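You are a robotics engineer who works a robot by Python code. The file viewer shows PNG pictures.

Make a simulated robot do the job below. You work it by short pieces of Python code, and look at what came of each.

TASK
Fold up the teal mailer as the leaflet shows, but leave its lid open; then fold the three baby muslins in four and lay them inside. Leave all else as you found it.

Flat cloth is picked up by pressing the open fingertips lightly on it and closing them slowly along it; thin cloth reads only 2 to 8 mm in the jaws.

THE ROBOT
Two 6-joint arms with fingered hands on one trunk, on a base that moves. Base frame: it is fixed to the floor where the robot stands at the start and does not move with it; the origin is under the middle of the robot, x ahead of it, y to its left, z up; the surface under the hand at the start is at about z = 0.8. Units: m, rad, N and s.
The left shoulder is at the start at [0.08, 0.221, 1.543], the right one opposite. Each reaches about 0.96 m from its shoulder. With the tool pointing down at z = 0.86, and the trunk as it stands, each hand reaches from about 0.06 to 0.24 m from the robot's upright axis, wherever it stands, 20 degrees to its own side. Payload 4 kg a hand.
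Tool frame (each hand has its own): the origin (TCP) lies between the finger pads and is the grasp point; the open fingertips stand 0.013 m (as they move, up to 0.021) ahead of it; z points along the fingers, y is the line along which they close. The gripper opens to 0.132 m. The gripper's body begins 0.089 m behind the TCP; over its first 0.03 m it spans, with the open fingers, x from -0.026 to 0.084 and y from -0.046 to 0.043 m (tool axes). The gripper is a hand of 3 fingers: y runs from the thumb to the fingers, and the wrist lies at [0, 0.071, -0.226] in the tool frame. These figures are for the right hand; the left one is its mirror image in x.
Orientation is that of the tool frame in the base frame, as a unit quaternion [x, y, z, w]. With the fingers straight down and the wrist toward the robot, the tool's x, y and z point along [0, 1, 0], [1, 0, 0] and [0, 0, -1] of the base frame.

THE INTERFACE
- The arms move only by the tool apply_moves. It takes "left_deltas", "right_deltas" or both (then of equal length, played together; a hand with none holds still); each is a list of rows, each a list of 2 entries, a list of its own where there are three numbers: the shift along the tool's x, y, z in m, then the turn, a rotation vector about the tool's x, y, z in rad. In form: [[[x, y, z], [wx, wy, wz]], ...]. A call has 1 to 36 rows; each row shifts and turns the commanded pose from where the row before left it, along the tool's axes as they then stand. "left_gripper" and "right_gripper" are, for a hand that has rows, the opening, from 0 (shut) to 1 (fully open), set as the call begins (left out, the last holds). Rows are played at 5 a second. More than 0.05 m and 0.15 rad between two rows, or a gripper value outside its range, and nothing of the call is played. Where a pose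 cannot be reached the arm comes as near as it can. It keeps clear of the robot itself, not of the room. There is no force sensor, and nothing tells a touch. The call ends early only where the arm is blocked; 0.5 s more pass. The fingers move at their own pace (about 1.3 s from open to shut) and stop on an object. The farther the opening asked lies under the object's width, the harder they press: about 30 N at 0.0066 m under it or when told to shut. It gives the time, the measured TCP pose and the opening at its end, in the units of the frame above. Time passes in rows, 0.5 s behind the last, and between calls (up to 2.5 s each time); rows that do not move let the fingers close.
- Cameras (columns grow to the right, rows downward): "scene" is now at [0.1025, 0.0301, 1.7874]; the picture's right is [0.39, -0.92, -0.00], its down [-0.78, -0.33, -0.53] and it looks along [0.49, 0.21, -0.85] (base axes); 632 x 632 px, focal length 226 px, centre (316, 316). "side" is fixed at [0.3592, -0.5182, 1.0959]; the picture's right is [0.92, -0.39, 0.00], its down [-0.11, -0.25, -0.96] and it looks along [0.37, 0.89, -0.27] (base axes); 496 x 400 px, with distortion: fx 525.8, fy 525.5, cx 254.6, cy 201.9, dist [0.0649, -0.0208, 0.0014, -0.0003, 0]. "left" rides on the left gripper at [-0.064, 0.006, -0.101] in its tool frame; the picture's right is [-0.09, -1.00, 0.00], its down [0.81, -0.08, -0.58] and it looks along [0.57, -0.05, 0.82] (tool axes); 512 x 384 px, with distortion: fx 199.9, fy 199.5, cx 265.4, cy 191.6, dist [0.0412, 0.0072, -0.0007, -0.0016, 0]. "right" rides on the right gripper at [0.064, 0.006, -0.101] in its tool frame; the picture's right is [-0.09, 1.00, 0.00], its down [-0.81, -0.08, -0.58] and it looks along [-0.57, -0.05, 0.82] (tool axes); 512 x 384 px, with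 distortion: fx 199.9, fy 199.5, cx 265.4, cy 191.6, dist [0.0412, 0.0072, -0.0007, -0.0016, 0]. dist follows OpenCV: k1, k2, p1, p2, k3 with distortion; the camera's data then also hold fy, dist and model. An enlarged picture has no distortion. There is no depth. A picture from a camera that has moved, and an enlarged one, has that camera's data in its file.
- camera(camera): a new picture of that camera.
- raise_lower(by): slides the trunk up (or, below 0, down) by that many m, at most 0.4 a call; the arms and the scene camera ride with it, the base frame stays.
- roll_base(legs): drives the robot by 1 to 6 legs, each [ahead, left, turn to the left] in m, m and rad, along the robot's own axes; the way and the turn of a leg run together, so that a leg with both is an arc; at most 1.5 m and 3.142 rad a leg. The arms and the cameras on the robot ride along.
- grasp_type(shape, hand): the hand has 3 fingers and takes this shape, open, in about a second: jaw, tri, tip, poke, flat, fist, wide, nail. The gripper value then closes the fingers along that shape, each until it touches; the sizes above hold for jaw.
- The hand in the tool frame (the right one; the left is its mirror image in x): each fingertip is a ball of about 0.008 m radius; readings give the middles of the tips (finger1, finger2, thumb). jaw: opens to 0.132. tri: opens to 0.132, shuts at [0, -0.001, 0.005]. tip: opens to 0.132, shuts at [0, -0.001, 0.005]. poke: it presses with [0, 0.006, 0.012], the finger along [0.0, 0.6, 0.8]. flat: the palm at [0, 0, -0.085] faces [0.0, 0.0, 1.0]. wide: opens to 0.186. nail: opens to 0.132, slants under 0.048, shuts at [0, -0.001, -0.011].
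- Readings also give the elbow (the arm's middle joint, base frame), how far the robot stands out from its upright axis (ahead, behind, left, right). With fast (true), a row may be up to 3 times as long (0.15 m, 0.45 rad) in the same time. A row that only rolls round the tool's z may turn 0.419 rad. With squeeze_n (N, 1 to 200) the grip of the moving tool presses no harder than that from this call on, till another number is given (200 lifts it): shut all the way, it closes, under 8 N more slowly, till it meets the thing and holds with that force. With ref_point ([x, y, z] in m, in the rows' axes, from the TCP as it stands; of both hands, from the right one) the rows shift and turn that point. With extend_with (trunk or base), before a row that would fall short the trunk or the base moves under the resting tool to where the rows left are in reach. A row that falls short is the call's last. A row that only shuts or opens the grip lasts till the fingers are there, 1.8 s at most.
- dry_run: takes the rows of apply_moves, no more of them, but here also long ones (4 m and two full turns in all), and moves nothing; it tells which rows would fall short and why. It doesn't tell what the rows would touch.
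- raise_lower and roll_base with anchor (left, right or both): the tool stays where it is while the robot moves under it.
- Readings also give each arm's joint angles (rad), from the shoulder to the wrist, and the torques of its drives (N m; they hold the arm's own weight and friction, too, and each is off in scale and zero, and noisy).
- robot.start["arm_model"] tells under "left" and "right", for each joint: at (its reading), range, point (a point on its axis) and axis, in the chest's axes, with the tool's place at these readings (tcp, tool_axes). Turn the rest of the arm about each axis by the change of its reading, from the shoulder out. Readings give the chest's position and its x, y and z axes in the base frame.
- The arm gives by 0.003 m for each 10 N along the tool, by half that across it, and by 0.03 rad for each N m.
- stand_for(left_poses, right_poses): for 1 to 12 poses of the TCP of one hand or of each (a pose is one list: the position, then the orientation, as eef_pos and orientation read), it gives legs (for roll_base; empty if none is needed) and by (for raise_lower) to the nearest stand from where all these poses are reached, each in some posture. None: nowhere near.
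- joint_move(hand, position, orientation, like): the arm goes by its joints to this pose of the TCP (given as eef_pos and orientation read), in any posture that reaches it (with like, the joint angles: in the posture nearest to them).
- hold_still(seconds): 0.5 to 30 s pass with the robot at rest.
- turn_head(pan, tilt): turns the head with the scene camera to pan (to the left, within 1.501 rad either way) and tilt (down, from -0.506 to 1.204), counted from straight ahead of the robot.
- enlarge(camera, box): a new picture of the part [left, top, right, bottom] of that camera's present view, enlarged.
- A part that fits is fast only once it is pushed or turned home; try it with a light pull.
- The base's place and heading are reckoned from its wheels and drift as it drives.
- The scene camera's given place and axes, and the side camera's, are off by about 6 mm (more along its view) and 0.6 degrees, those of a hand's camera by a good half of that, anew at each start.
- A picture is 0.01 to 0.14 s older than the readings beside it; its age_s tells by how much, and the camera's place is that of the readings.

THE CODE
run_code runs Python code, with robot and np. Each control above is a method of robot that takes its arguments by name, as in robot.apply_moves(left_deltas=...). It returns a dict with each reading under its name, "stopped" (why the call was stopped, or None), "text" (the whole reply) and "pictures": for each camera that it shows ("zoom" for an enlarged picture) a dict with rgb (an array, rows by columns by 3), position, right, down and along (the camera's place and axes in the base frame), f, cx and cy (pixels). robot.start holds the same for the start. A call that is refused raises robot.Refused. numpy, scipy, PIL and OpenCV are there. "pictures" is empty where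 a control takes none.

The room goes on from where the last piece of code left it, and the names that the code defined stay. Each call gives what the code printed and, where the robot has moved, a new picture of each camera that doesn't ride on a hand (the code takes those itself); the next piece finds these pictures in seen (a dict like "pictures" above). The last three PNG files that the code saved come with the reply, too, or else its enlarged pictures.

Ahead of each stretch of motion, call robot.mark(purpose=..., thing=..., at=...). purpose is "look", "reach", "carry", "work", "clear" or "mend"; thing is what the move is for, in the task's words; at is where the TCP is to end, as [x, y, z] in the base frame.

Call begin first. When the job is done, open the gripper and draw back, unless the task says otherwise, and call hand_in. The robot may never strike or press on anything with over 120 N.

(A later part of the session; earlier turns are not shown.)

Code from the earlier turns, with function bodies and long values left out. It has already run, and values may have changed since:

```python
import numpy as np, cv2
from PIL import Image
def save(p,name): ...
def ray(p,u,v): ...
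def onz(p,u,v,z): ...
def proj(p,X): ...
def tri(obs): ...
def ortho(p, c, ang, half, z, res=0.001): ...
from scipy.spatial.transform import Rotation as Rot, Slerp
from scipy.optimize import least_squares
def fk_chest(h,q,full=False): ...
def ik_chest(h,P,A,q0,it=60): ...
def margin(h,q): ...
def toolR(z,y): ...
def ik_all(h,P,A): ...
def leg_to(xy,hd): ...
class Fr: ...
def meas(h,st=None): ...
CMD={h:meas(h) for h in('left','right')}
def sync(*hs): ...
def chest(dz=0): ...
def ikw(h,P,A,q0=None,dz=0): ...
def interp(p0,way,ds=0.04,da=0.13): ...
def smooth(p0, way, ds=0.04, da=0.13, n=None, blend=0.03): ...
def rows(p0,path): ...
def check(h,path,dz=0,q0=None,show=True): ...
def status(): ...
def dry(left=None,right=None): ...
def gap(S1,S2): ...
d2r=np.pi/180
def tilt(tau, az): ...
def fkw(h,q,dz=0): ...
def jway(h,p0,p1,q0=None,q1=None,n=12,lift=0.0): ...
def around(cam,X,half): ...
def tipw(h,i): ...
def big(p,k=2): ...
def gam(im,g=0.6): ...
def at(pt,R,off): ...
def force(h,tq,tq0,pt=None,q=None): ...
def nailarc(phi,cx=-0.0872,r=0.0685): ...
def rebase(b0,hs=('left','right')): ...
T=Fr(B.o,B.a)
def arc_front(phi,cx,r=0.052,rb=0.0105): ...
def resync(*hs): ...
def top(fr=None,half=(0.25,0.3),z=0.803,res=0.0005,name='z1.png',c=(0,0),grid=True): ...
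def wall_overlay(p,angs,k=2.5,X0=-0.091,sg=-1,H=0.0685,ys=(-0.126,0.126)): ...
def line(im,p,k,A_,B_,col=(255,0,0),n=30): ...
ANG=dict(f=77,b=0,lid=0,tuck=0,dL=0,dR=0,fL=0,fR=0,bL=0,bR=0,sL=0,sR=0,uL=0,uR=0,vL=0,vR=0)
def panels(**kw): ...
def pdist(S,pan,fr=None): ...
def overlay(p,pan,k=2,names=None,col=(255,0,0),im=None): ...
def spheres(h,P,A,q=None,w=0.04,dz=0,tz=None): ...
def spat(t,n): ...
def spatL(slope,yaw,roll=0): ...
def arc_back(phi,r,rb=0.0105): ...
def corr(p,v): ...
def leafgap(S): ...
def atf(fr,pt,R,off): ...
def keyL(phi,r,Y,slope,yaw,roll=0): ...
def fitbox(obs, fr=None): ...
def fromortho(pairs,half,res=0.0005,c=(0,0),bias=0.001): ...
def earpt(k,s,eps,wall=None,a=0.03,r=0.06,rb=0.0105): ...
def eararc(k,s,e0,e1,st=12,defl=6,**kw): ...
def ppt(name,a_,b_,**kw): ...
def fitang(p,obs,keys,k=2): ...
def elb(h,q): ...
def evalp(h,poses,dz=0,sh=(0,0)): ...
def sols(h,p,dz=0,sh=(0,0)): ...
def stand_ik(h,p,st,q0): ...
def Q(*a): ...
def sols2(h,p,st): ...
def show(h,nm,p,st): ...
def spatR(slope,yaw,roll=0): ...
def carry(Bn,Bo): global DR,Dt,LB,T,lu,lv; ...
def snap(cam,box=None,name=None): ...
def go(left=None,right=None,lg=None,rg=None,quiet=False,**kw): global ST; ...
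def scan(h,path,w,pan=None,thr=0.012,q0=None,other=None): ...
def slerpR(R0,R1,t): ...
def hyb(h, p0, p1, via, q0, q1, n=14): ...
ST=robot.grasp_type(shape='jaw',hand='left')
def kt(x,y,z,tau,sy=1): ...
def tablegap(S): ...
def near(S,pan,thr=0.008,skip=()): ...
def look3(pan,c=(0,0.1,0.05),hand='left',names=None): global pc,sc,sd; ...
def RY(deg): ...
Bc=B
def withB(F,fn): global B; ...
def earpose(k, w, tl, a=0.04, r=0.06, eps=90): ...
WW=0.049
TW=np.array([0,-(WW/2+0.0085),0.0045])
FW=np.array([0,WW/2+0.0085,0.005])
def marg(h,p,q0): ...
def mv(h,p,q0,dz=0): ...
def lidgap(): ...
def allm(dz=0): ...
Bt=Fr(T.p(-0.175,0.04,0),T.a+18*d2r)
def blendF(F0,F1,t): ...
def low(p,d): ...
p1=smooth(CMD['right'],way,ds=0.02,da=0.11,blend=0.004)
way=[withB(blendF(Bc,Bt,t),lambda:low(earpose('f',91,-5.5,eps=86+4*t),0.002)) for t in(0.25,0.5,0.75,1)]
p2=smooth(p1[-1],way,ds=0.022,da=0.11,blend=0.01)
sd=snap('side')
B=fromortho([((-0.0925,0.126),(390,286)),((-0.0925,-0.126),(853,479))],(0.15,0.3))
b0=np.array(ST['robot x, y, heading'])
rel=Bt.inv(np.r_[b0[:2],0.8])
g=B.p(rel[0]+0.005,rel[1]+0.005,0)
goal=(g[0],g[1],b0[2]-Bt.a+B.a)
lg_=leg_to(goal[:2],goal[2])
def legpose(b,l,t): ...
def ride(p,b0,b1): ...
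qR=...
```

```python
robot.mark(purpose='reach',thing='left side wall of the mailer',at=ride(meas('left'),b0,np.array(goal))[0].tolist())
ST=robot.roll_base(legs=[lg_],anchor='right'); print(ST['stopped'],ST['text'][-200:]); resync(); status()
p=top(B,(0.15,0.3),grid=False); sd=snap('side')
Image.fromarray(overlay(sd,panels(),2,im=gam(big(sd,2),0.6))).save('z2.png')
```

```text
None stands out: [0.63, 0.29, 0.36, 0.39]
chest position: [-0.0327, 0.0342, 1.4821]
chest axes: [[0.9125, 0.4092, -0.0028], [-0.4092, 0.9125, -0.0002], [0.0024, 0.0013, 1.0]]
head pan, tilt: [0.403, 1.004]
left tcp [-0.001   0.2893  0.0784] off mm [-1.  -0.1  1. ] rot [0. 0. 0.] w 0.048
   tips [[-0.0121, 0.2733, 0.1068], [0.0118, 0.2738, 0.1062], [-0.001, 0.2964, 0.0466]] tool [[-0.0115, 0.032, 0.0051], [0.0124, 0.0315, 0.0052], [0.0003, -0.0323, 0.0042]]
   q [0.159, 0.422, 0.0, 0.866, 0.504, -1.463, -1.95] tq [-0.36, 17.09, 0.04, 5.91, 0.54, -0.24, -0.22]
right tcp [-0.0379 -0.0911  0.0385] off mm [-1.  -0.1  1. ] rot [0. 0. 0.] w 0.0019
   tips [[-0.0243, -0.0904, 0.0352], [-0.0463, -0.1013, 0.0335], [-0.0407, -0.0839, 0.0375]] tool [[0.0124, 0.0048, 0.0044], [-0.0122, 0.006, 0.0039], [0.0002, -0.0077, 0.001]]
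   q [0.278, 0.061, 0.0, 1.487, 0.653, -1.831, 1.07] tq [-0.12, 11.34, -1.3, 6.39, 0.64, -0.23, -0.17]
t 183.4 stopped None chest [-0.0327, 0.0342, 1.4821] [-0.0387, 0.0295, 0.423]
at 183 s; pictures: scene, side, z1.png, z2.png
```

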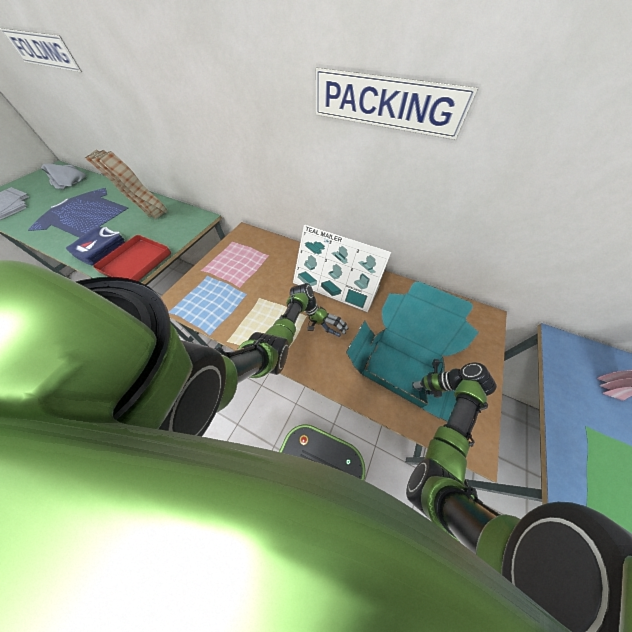

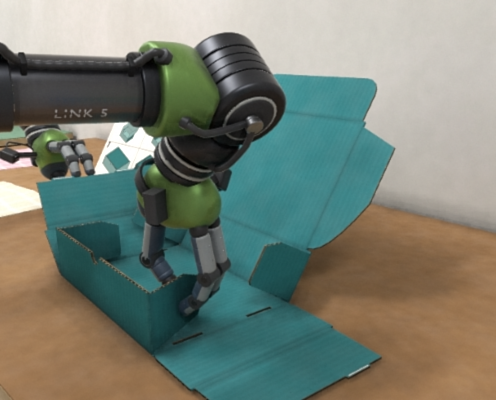

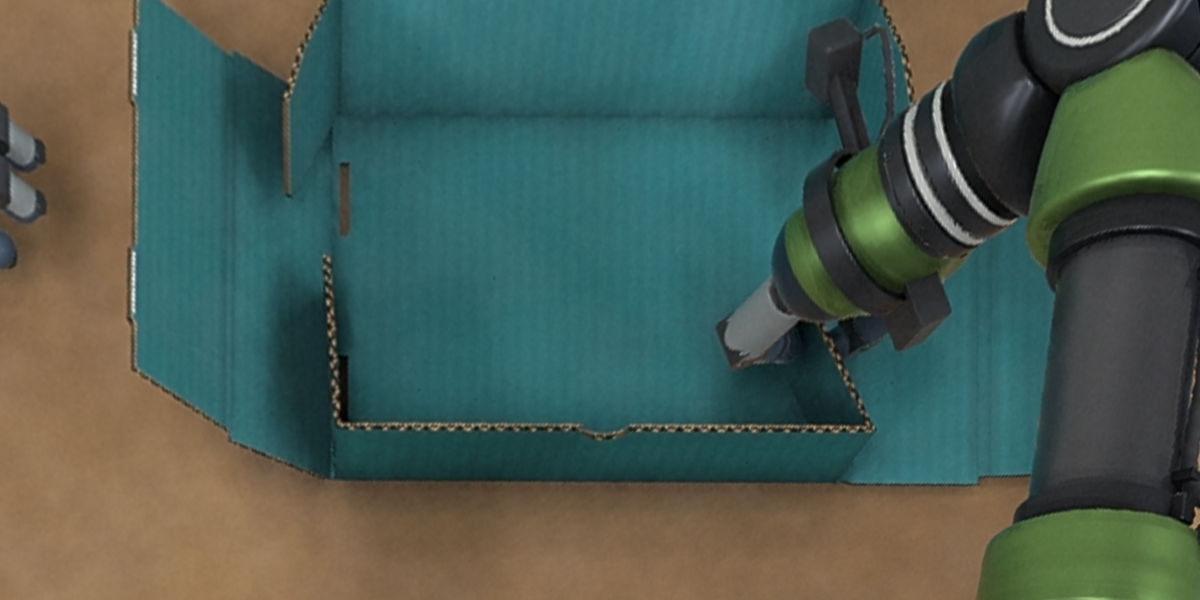

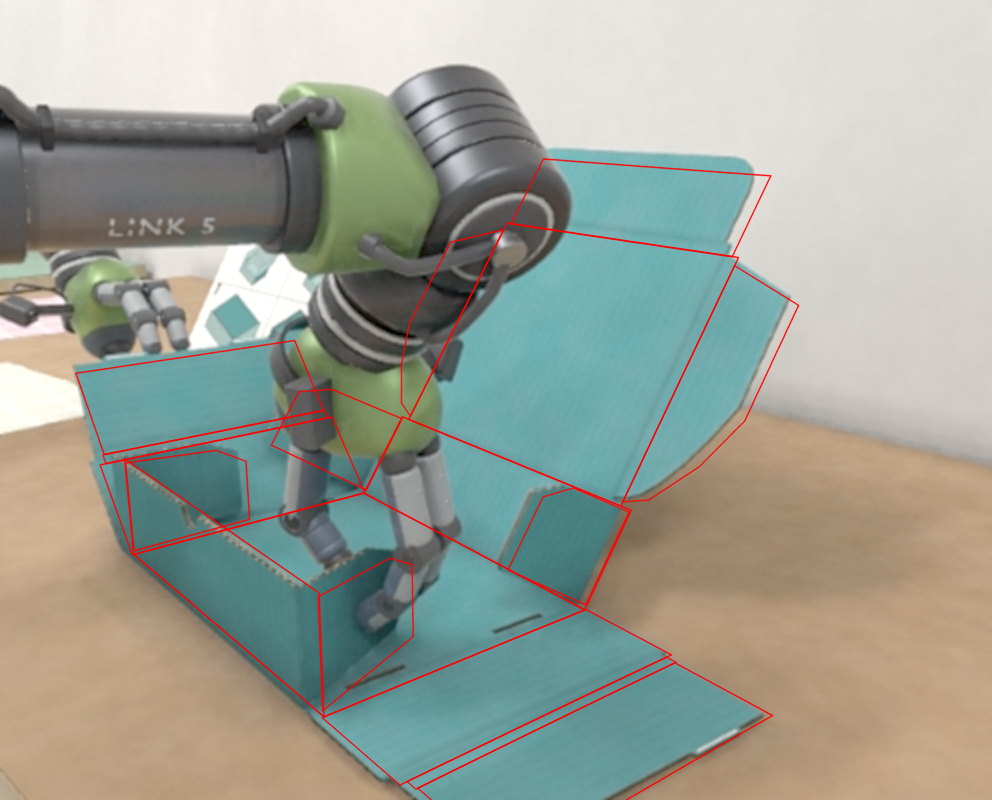

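```python
B=fromortho([((-0.0925,0.126),(332,479)),((-0.0925,-0.126),(836,483)),((0.0485,0.121),(345,199))],(0.15,0.3))
P,A=CMD['right']; print(B.inv(P),(B.R.T@A).round(3))
p1=smooth(CMD['right'],[earpose('f',87,-9.5,eps=98),earpose('f',79,-17.5,eps=82)],ds=0.02,da=0.13,blend=0.006)
EB=earpose('b',56,-1,eps=85)
p2=smooth(p1[-1],[(0.5*(p1[-1][0]+EB[0])+[0,0,0.004],slerpR(p1[-1][1],EB[1],0.5)),EB],ds=0.03,da=0.13,blend=0.02)
ANG.update(f=77,fR=78,fL=82)
check('right',p1); qs=scan('right',p2,0.05,thr=0.012,q0=check('right',p1,show=False)[-1]); dry(right=p1+p2)
robot.mark(purpose='reach',thing='back right ear of the mailer, to pull the back wall upright',at=EB[0].tolist())
go(right=p1,quiet=True)
go(right=[p1[-1]]*2+p2,rg=0.05/0.132)
s2=snap('scene',around('scene',B.p(0,0.0,0.04),70)); pr_=snap('right'); sd=snap('side')
Image.fromarray(overlay(s2,panels(),2)).save('z1.png')
Image.fromarray(overlay(sd,panels(),2,im=gam(big(sd,2),0.6))).save('z2.png')
Image.fromarray(overlay(pr_,panels(),2,names=['fR','bR','base','f','b'],im=gam(big(pr_,2),0.6))).save('z3.png')
```

```text
shift [0.0007 0.0072] -0.0072 res 0.0006 T [-0.118  0.016  0.   ] -5.0
[-0.0369 -0.0984  0.0375] [[ 0.911  0.404  0.081]
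 [ 0.402 -0.915  0.038]
 [ 0.09  -0.002 -0.996]]
right rows 6 err 0.0000 margin 0.22 jump 0.09 q end [ 0.4  -0.15  1.72  0.76 -1.41  1.28]
right rows 5 err 0.0000 margin 0.31 jump 0.17 q end [ 0.33  0.35  1.18  0.73 -1.7   1.34]
every row is in reach
right fingertips at the last pose, as now bent (base frame): [[0.616, -0.014, 0.865], [0.594, -0.023, 0.865], [0.6, -0.006, 0.868]]
left tcp [-0.0041  0.2816  0.0788] off mm [-1.3 -0.5  1.4] rot [0. 0. 0.] w 0.048
   tips [[-0.015, 0.2656, 0.1072], [0.0089, 0.2663, 0.1066], [-0.0041, 0.2888, 0.047]] tool [[-0.0115, 0.032, 0.0051], [0.0124, 0.0315, 0.0052], [0.0003, -0.0323, 0.0042]]
   q [0.159, 0.419, 0.0, 0.871, 0.504, -1.464, -1.95] tq [-0.86, 16.88, 0.08, 5.66, 0.57, -0.26, -0.27]
right tcp [ 0.0628 -0.1305  0.0698] off mm [-1.  -0.3  1.7] rot [-0.001  0.003  0.001] w 0.0496
   tips [[0.0774, -0.1614, 0.0634], [0.0533, -0.1638, 0.0628], [0.06, -0.0965, 0.0676]] tool [[0.0122, 0.0321, 0.0051], [-0.012, 0.0328, 0.0052], [-0.0004, -0.034, 0.0038]]
   q [0.333, 0.333, 0.0, 1.211, 0.73, -1.712, 1.349] tq [-0.09, 16.61, -1.49, 6.66, 0.53, 0.01, -0.14]
t 188.1 stopped None chest [-0.0326, 0.0336, 1.4821] [-0.0387, 0.0294, 0.423]
at 188 s; pictures: scene, side, z1.png, z2.png, z3.png
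```

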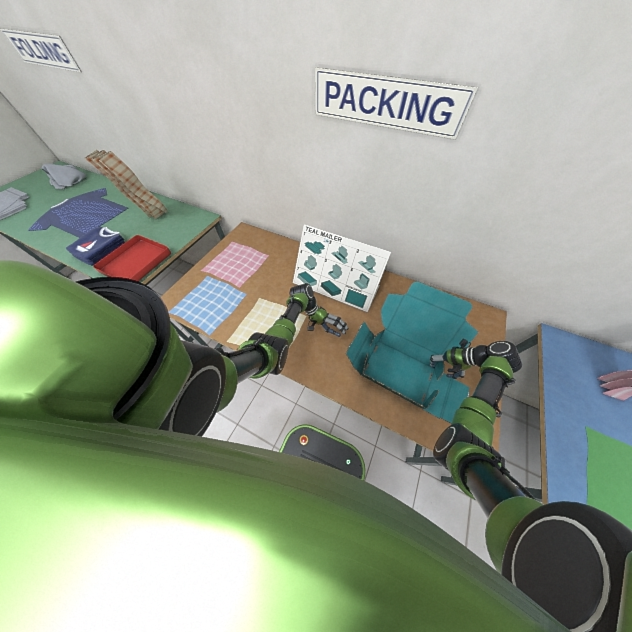

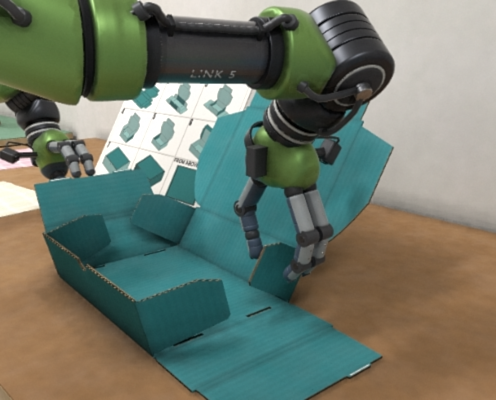

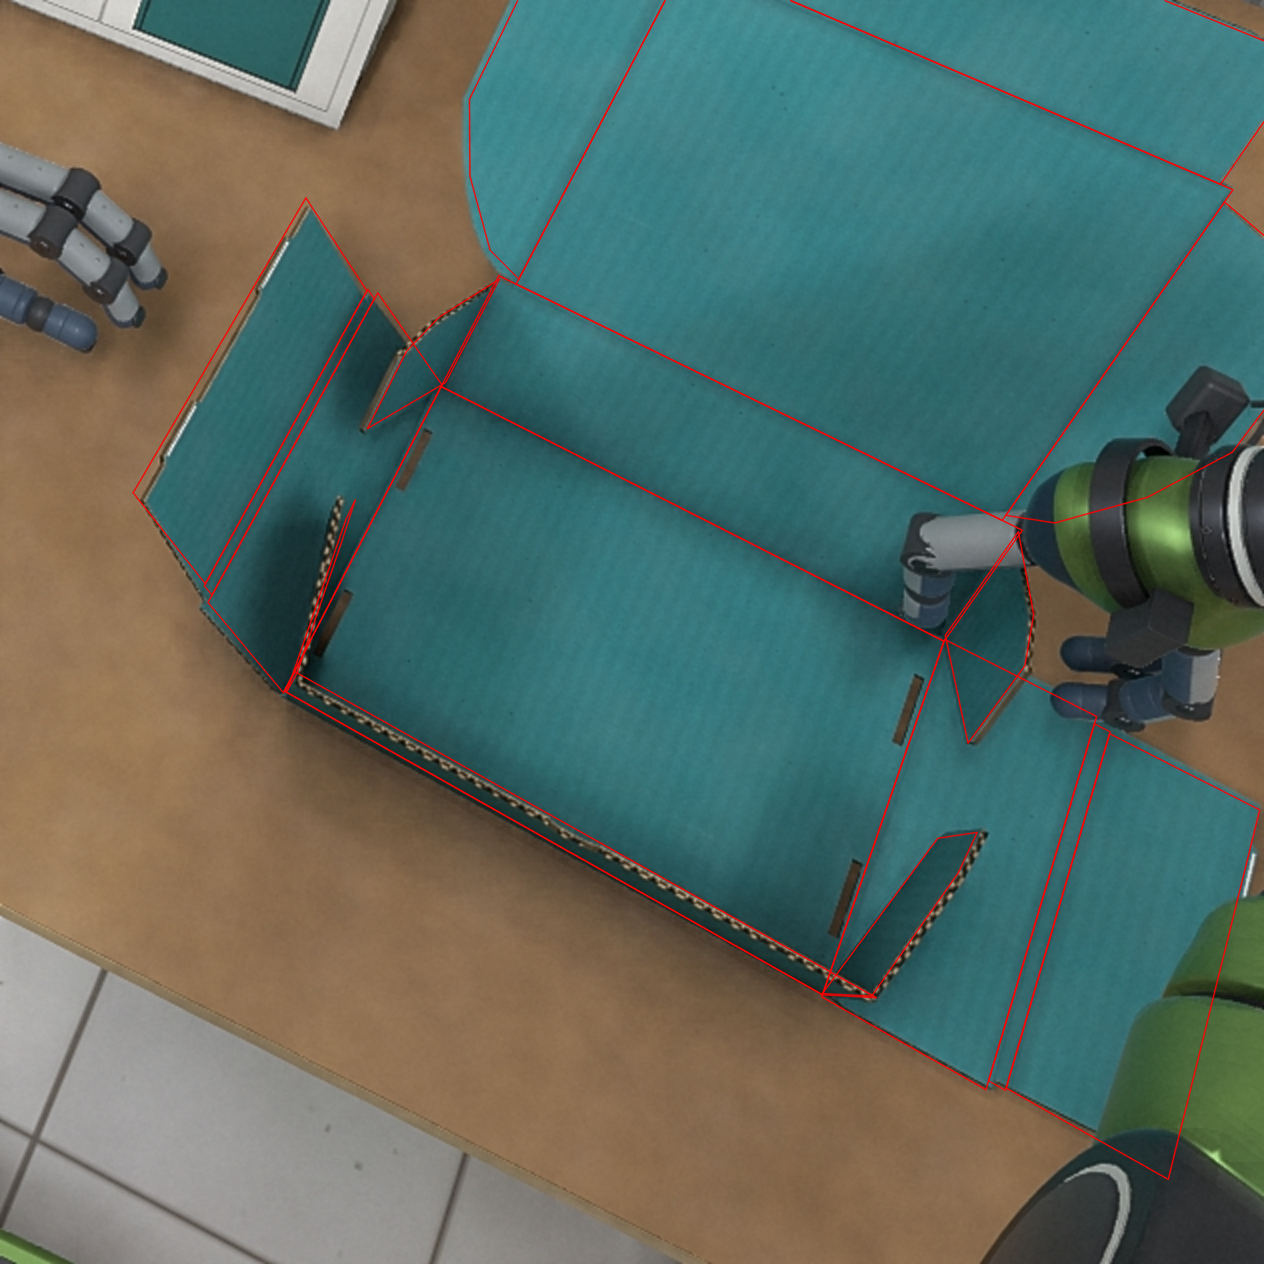

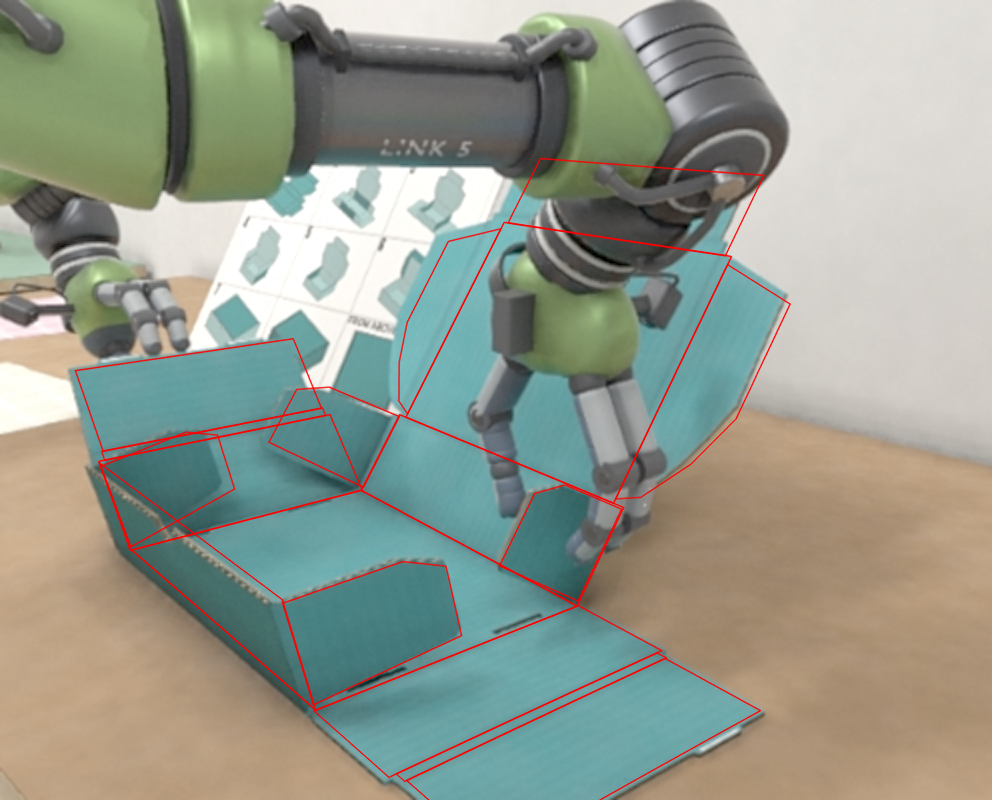

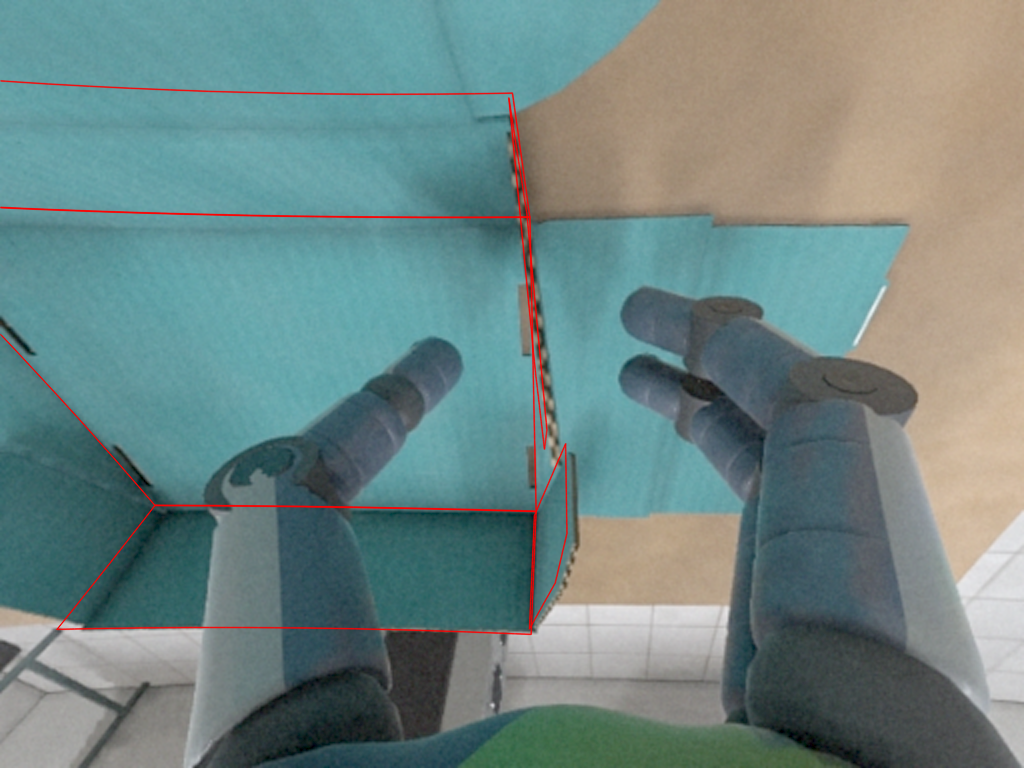

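```python
ANG.update(f=76,fL=78)
way=[low(earpose('b',w,55-w,eps=e),d) for w,e,d in((63,86,0.0),(72,89,0.0005),(81,93,0.001),(89,97,0.002),(92,98,0.003))]
p1=smooth(CMD['right'],way,ds=0.02,da=0.11,blend=0.004); p1+=interp(p1[-1],[low(p1[-1],0.005)+(2,)])
qs=check('right',p1); S=spheres('right',*p1[-1],qs[-1],0.003); print(near(S,panels(b=92,bR=98),0.025))
robot.mark(purpose='work',thing='back wall of the mailer: pull it upright and hold it',at=p1[-1][0].tolist())
go(right=[CMD['right']],rg=0.0,quiet=True); print(ST['right_grip_width'],ST['t'])
go(right=p1)
ANG.update(b=92,bR=98,bL=89)
s2=snap('scene',around('scene',B.p(0,0.0,0.04),70)); pc=snap('left'); sd=snap('side')
Image.fromarray(overlay(s2,panels(),2)).save('z1.png')
Image.fromarray(overlay(sd,panels(),2,im=gam(big(sd,2),0.6))).save('z2.png')
Image.fromarray(overlay(pc,panels(),2,im=gam(big(pc,2),0.6))).save('z3.png')
```

```text
right rows 10 err 0.0000 margin 0.34 jump 0.13 q end [ 0.3  -0.13  1.54  0.89 -0.99  0.97]
base:9(#20) fR:-6(#27) bR:-0(#0) sR:9(#20) table:12(#20)
0.0 190.5
left tcp [-0.005   0.2823  0.079 ] off mm [-2.3  0.2  1.6] rot [-0.    -0.002  0.001] w 0.048
   tips [[-0.016, 0.2663, 0.1073], [0.0079, 0.267, 0.1068], [-0.005, 0.2895, 0.0472]] tool [[-0.0115, 0.032, 0.0051], [0.0124, 0.0315, 0.0052], [0.0003, -0.0323, 0.0042]]
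   q [0.159, 0.426, 0.0, 0.855, 0.504, -1.459, -1.951] tq [-0.61, 17.54, 0.33, 6.02, 0.6, -0.22, -0.24]
right tcp [ 0.0313 -0.1176  0.0426] off mm [ 1.1 -0.9 11.2] rot [-0.007 -0.013  0.   ] w 0.0
   tips [[0.0429, -0.1263, 0.045], [0.0246, -0.1249, 0.0313], [0.0345, -0.1126, 0.0404]] tool [[0.0115, 0.007, 0.0059], [-0.0114, 0.0082, 0.0055], [0.0006, -0.0054, 0.0032]]
   q [0.304, -0.147, 0.0, 1.578, 0.881, -1.002, 0.976] tq [-1.0, -2.0, -1.24, -2.4, -0.56, -1.71, 1.14]
t 192.9 stopped None chest [-0.0359, 0.0336, 1.4824] [-0.0387, 0.0294, 0.423]
at 193 s; pictures: scene, side, z1.png, z2.png, z3.png
```

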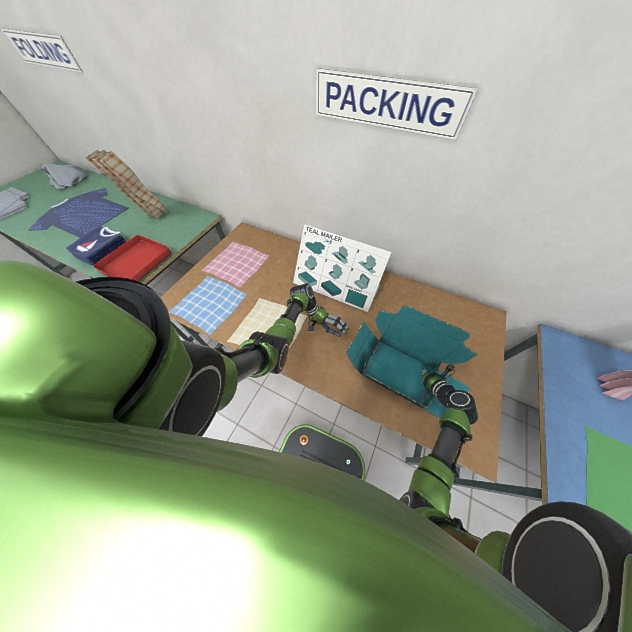

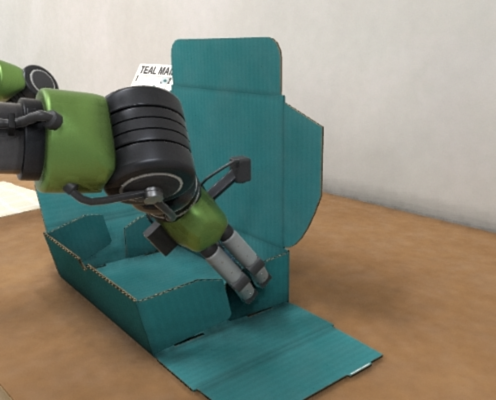

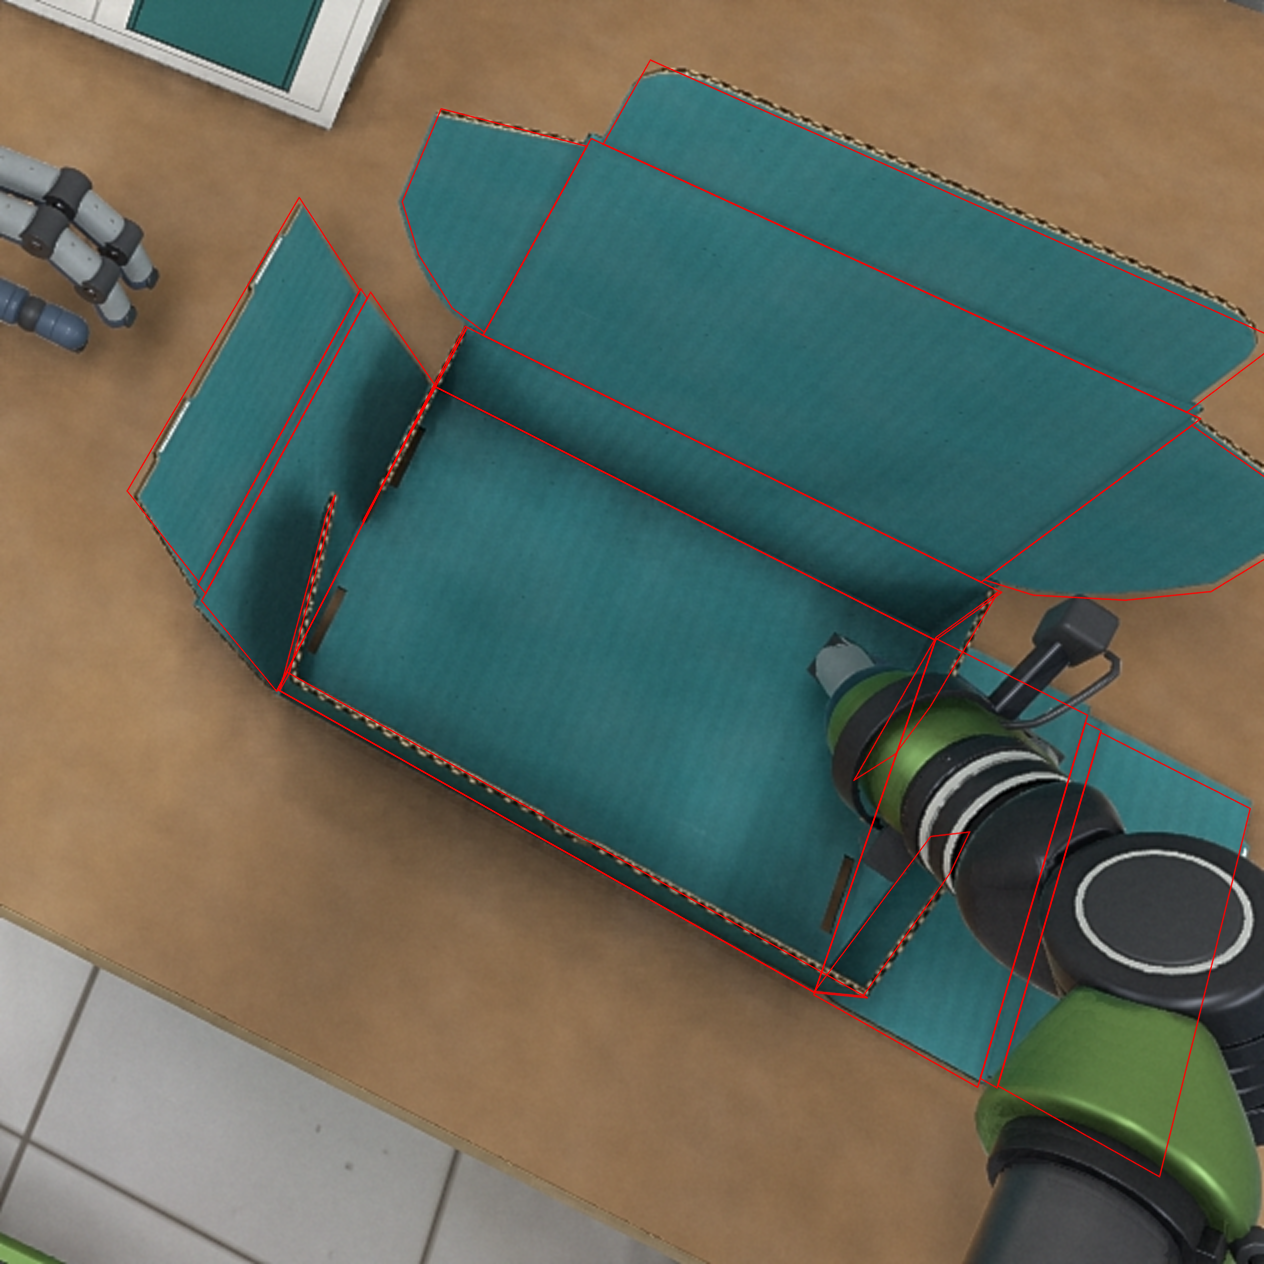

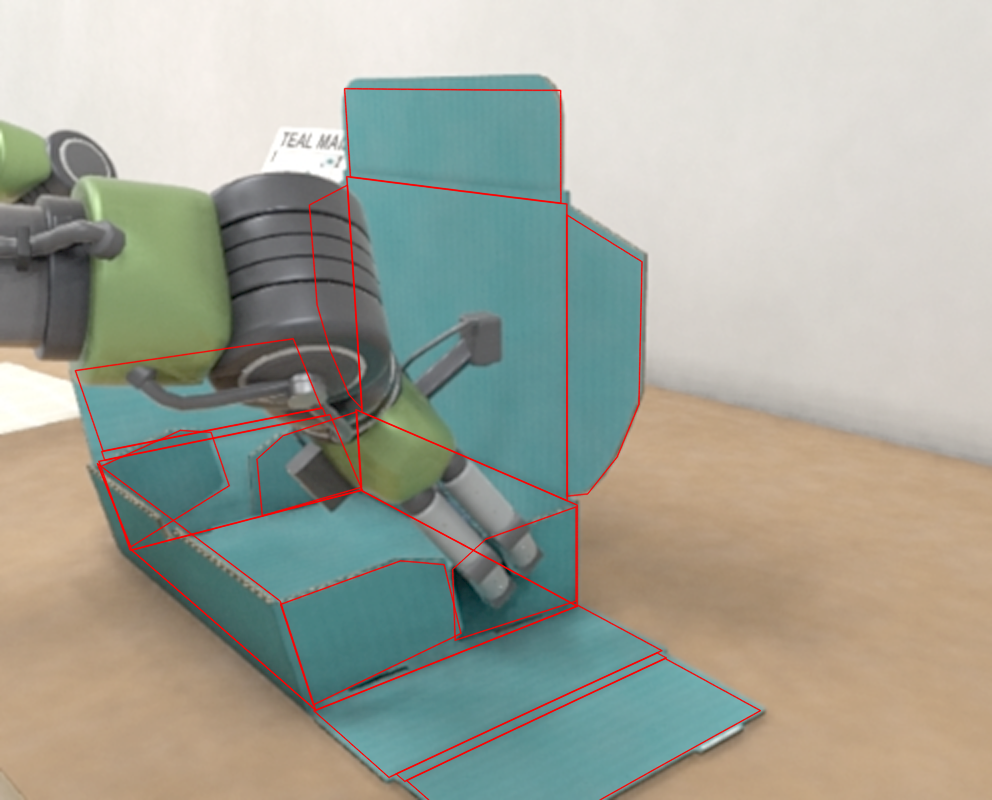

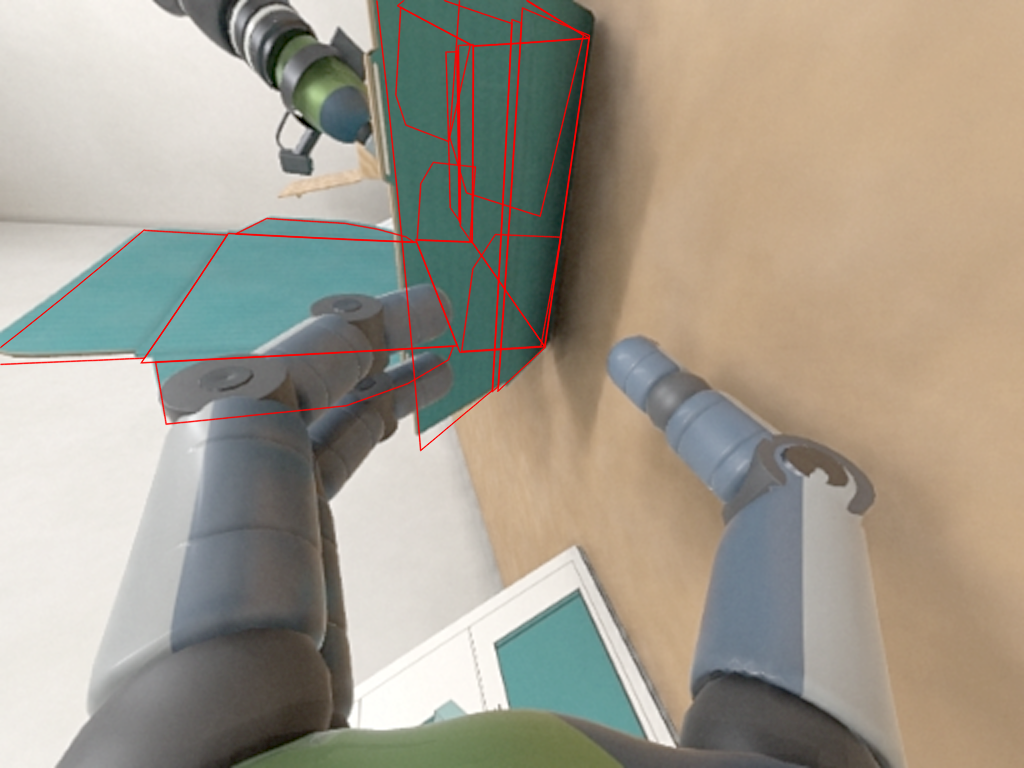

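```python
def fing(s,th,a,rb=0.0105):
    r=lambda x:np.array([np.cos(x*d2r),np.sin(x*d2r)])
    return np.array([0.126,0.0015])+0.0695*r(s)+0.007*r(s+th/2)+a*r(s+th)+rb*r(s+th-90)
def kf(x,y,z,tau,sy=1): return at([x,sy*y,z],tilt(tau,-90*sy),FW)
def solve_in(c,s=90):
    f=least_squares(lambda v:fing(s,v[0],v[1])-c,[80,0.04],x_scale=[100,0.1]); return f.x.round(3)
X0=-0.004
first=[kf(X0,0.235,0.086,70),kf(X0,*fing(50,2,0.048),70),kf(X0,*fing(63,10,0.048),71),kf(X0,*fing(76,22,0.048),70),kf(X0,*fing(85,36,0.047),66)]
second=[kt(X0,0.137,z,t) for t,z in((56,0.064),(43,0.062),(28,0.057))]
third=[kt(X0,0.137,z,t) for t,z in((15,0.050),(3,0.042))]
for p in first+second+third:
    c=B.inv(p[0]+p[1]@FW)[1:]; print(c.round(3),B.inv(p[0]+p[1]@TW)[1:].round(3),solve_in(c))
pl=smooth(CMD['left'],first+second,ds=0.018,da=0.11,blend=0.006)
SR=spheres('right',*meas('right'),np.array(ST['right_joint angles']),0.003)
nos={k:v for k,v in panels(fL=90).items() if k not in('sL','uL','vL')}
ql=scan('left',pl+interp(pl[-1],third),WW,pan=nos,thr=0.012,other=SR); dry(left=pl+interp(pl[-1],third))
```

```text
[0.235 0.086] [0.258 0.024] [89.769 -0.114]
[0.213 0.092] [0.236 0.03 ] [93.245 -0.093]
[0.184 0.113] [0.206 0.051] [112.467  -0.074]
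[0.147 0.125] [0.17  0.063] [-11.424   0.05 ]
[0.115 0.123] [0.143 0.063] [24.589  0.045]
[0.1   0.118] [0.137 0.064] [42.958  0.046]
[0.088 0.107] [0.137 0.062] [62.352  0.044]
[0.078 0.088] [0.137 0.057] [88.614  0.043]
[0.073 0.067] [0.137 0.05 ] [112.677   0.047]
[0.071 0.045] [0.137 0.042] [131.488   0.056]
left rows 21 err 0.0000 margin 0.33 jump 0.15 q end [-0.65  0.58  0.77 -0.56 -1.68 -1.03]
2 [-0.004  0.246  0.058]  table:9(#5)   
10 [-0.004  0.127  0.094] fL:10(#0)   
11 [-0.004  0.122  0.093] fL:9(#0) bL:11(#0)   
12 [-0.004  0.119  0.09 ] fL:8(#0) bL:11(#0)   
13 [-0.004  0.116  0.088] fL:8(#0) bL:10(#0)   
14 [-0.004  0.113  0.083] fL:8(#0) bL:9(#0)   
15 [-0.004  0.111  0.079] fL:8(#0) bL:7(#0)   
16 [-0.004  0.11   0.076] fL:7(#0) bL:7(#0)   
17 [-0.004  0.108  0.07 ] fL:7(#0) bL:5(#0)   
18 [-0.004  0.106  0.063] fL:6(#0) bL:4(#0)   
19 [-0.004  0.105  0.056] fL:6(#0) bL:4(#0)   
20 [-0.004  0.104  0.048] fL:5(#0) bL:4(#0)   
every row is in reach
left fingertips at the last pose, as now bent (base frame): [[0.471, 0.159, 0.847], [0.494, 0.166, 0.847], [0.465, 0.225, 0.844]]
at 193 s; pictures: scene, side
```

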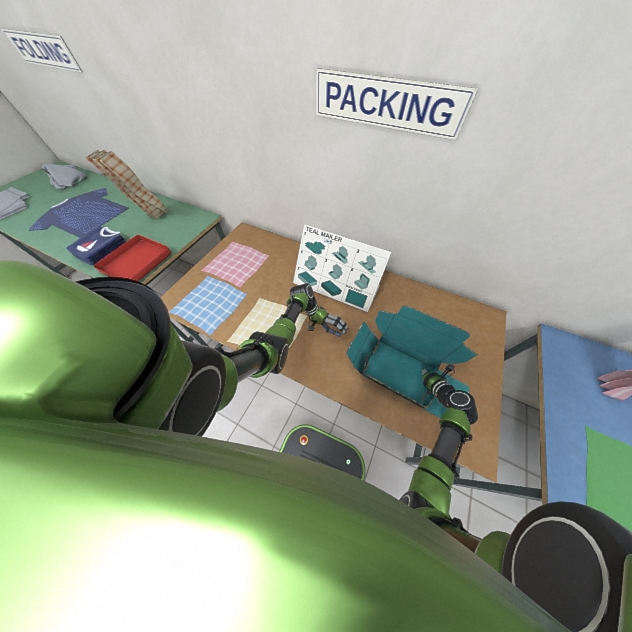

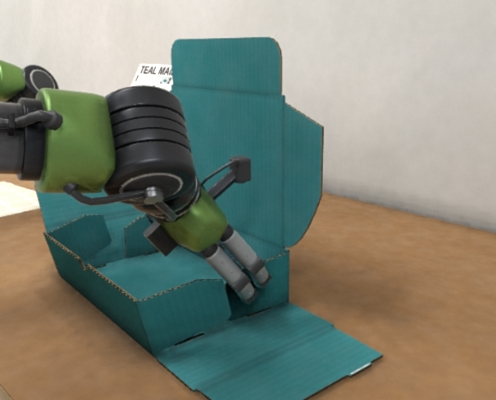

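```python
robot.mark(purpose='work',thing='left side wall of the mailer: raise it and roll it over the ears',at=pl[-1][0].tolist())
go(left=pl)
ANG.update(sL=90,uL=44,vL=44,fL=90,bL=90)
look3(panels(),c=(0,0.07,0.05),names=['sL','vL','base','b','f'])
```

```text
left tcp [-0.008   0.1229  0.0835] off mm [-4.  12.9  7. ] rot [-0.046 -0.005  0.004] w 0.0443
   tips [[-0.019, 0.0948, 0.095], [0.0041, 0.0969, 0.0924], [-0.0077, 0.1485, 0.0634]] tool [[-0.0111, 0.03, 0.0043], [0.012, 0.0269, 0.0056], [0.0003, -0.0323, 0.0042]]
   q [-0.435, 0.344, 0.0, 1.253, -0.162, -1.639, -1.288] tq [-16.58, 21.47, 0.01, 6.89, 5.27, 3.01, 0.47]
right tcp [ 0.036  -0.1228  0.048 ] off mm [ 5.8 -6.1 16.6] rot [-0.015 -0.028 -0.02 ] w 0.0003
   tips [[0.0468, -0.1414, 0.0507], [0.0282, -0.1287, 0.0378], [0.0383, -0.12, 0.0464]] tool [[0.0122, 0.0167, 0.0065], [-0.0117, 0.007, 0.0038], [0.0004, -0.0031, 0.0024]]
   q [0.309, -0.141, 0.0, 1.581, 0.874, -0.986, 0.983] tq [-10.47, -12.21, -1.53, -7.94, 1.82, -7.12, 2.08]
t 196.8 stopped None chest [-0.0386, 0.0357, 1.4823] [-0.0387, 0.0295, 0.423]
at 197 s; pictures: scene, side, z1.png, z2.png, z3.png
```

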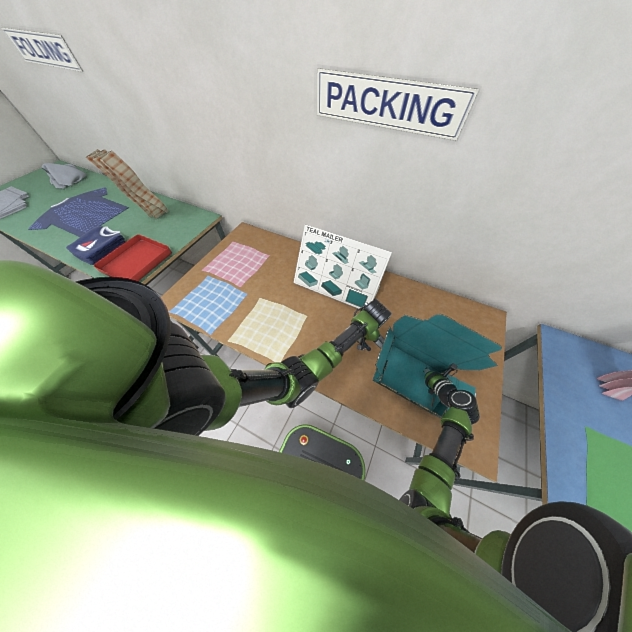

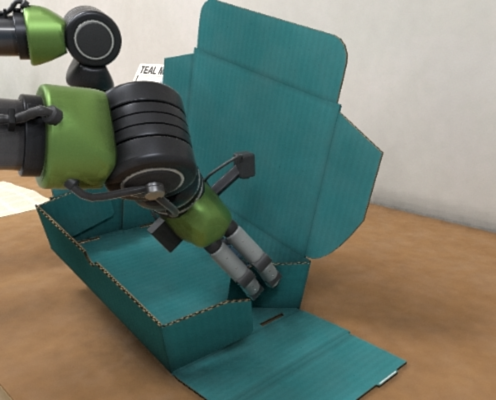

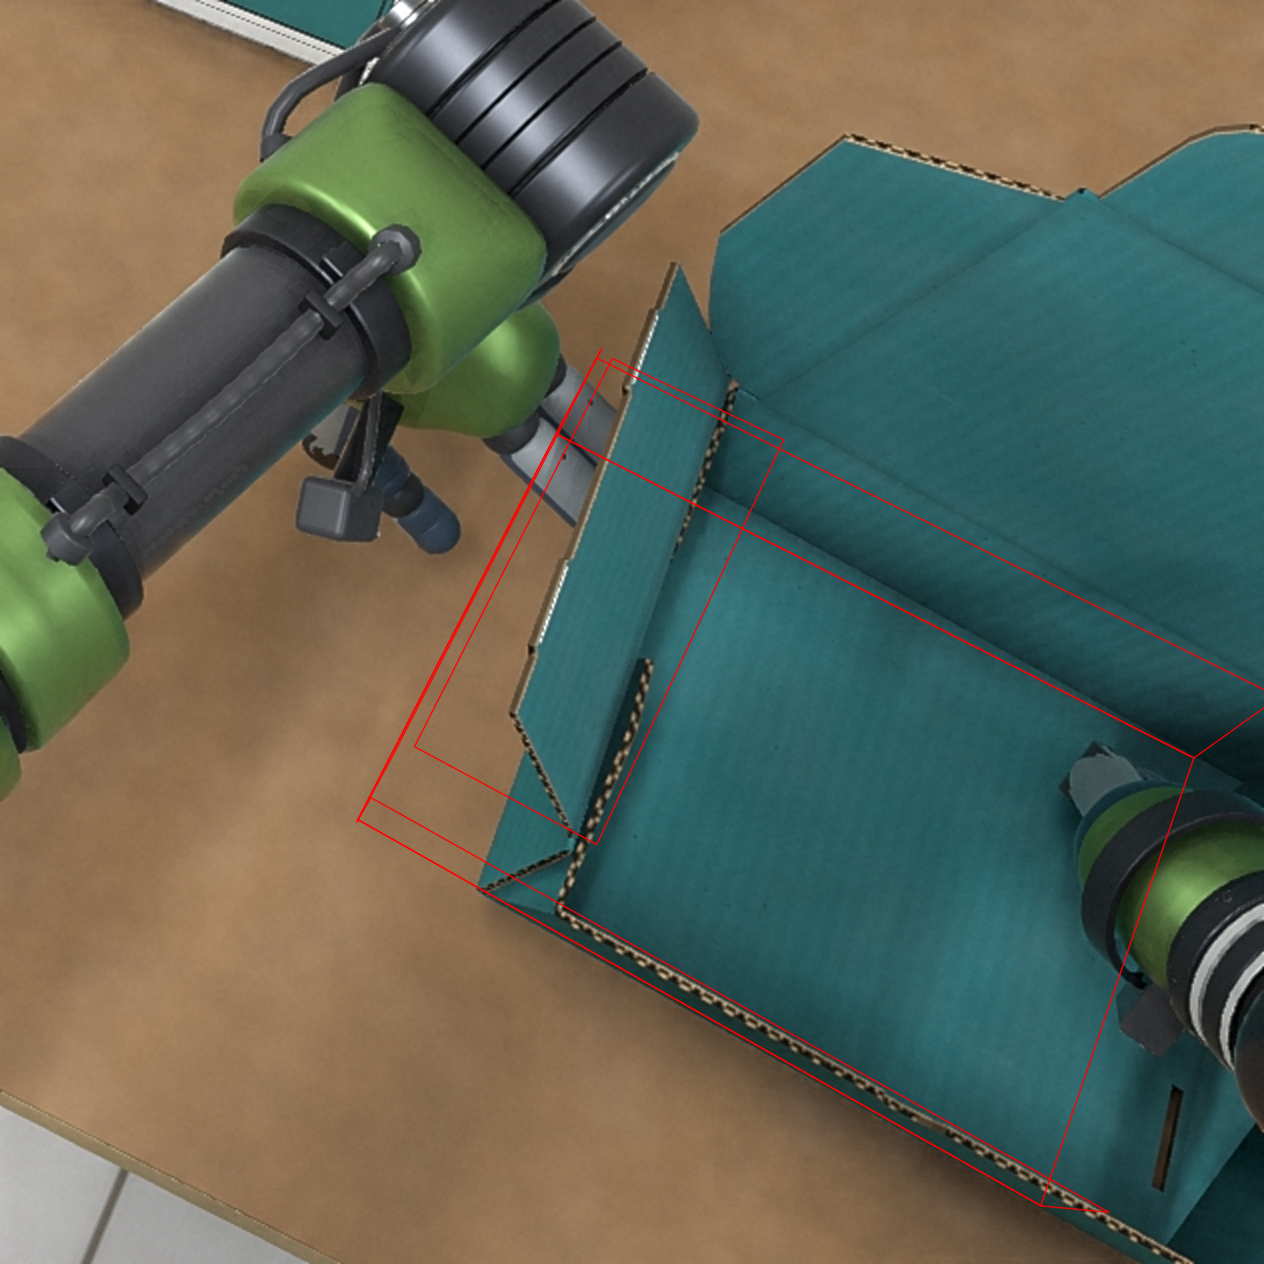

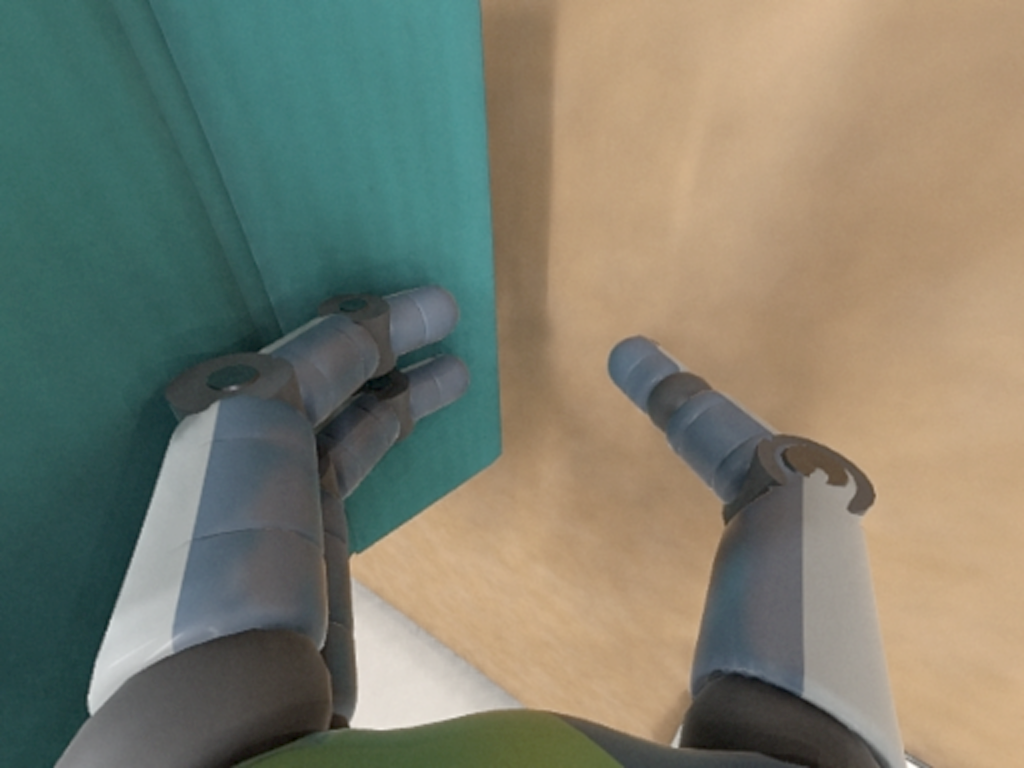

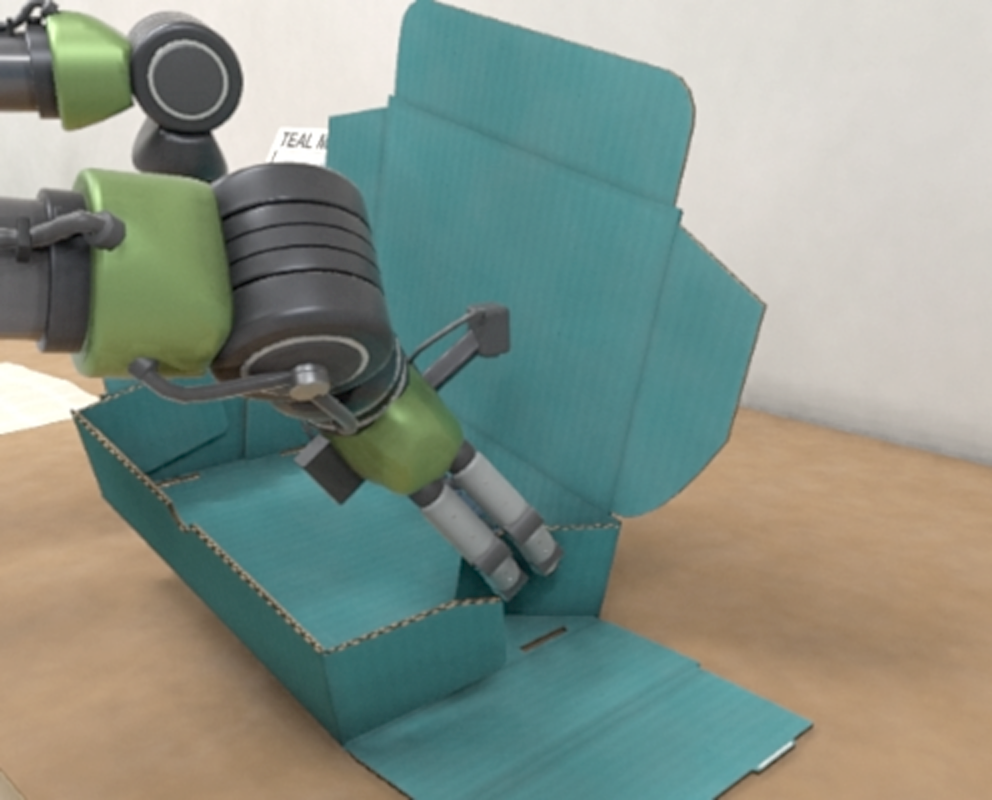

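```python
c=B.p(0.085,0.11,0.15)
z1=snap('scene',around('scene',c,22)); z2=snap('side',[150,30,260,118])
Image.fromarray(gam(big(z1,1.5),0.7)).save('z1.png'); Image.fromarray(gam(big(z2,2),0.7)).save('z2.png')
pr_=snap('right'); Image.fromarray(gam(big(pr_,2),0.6)).save('z3.png')
```

```text
at 197 s; pictures: z1.png, z2.png, z3.png
```

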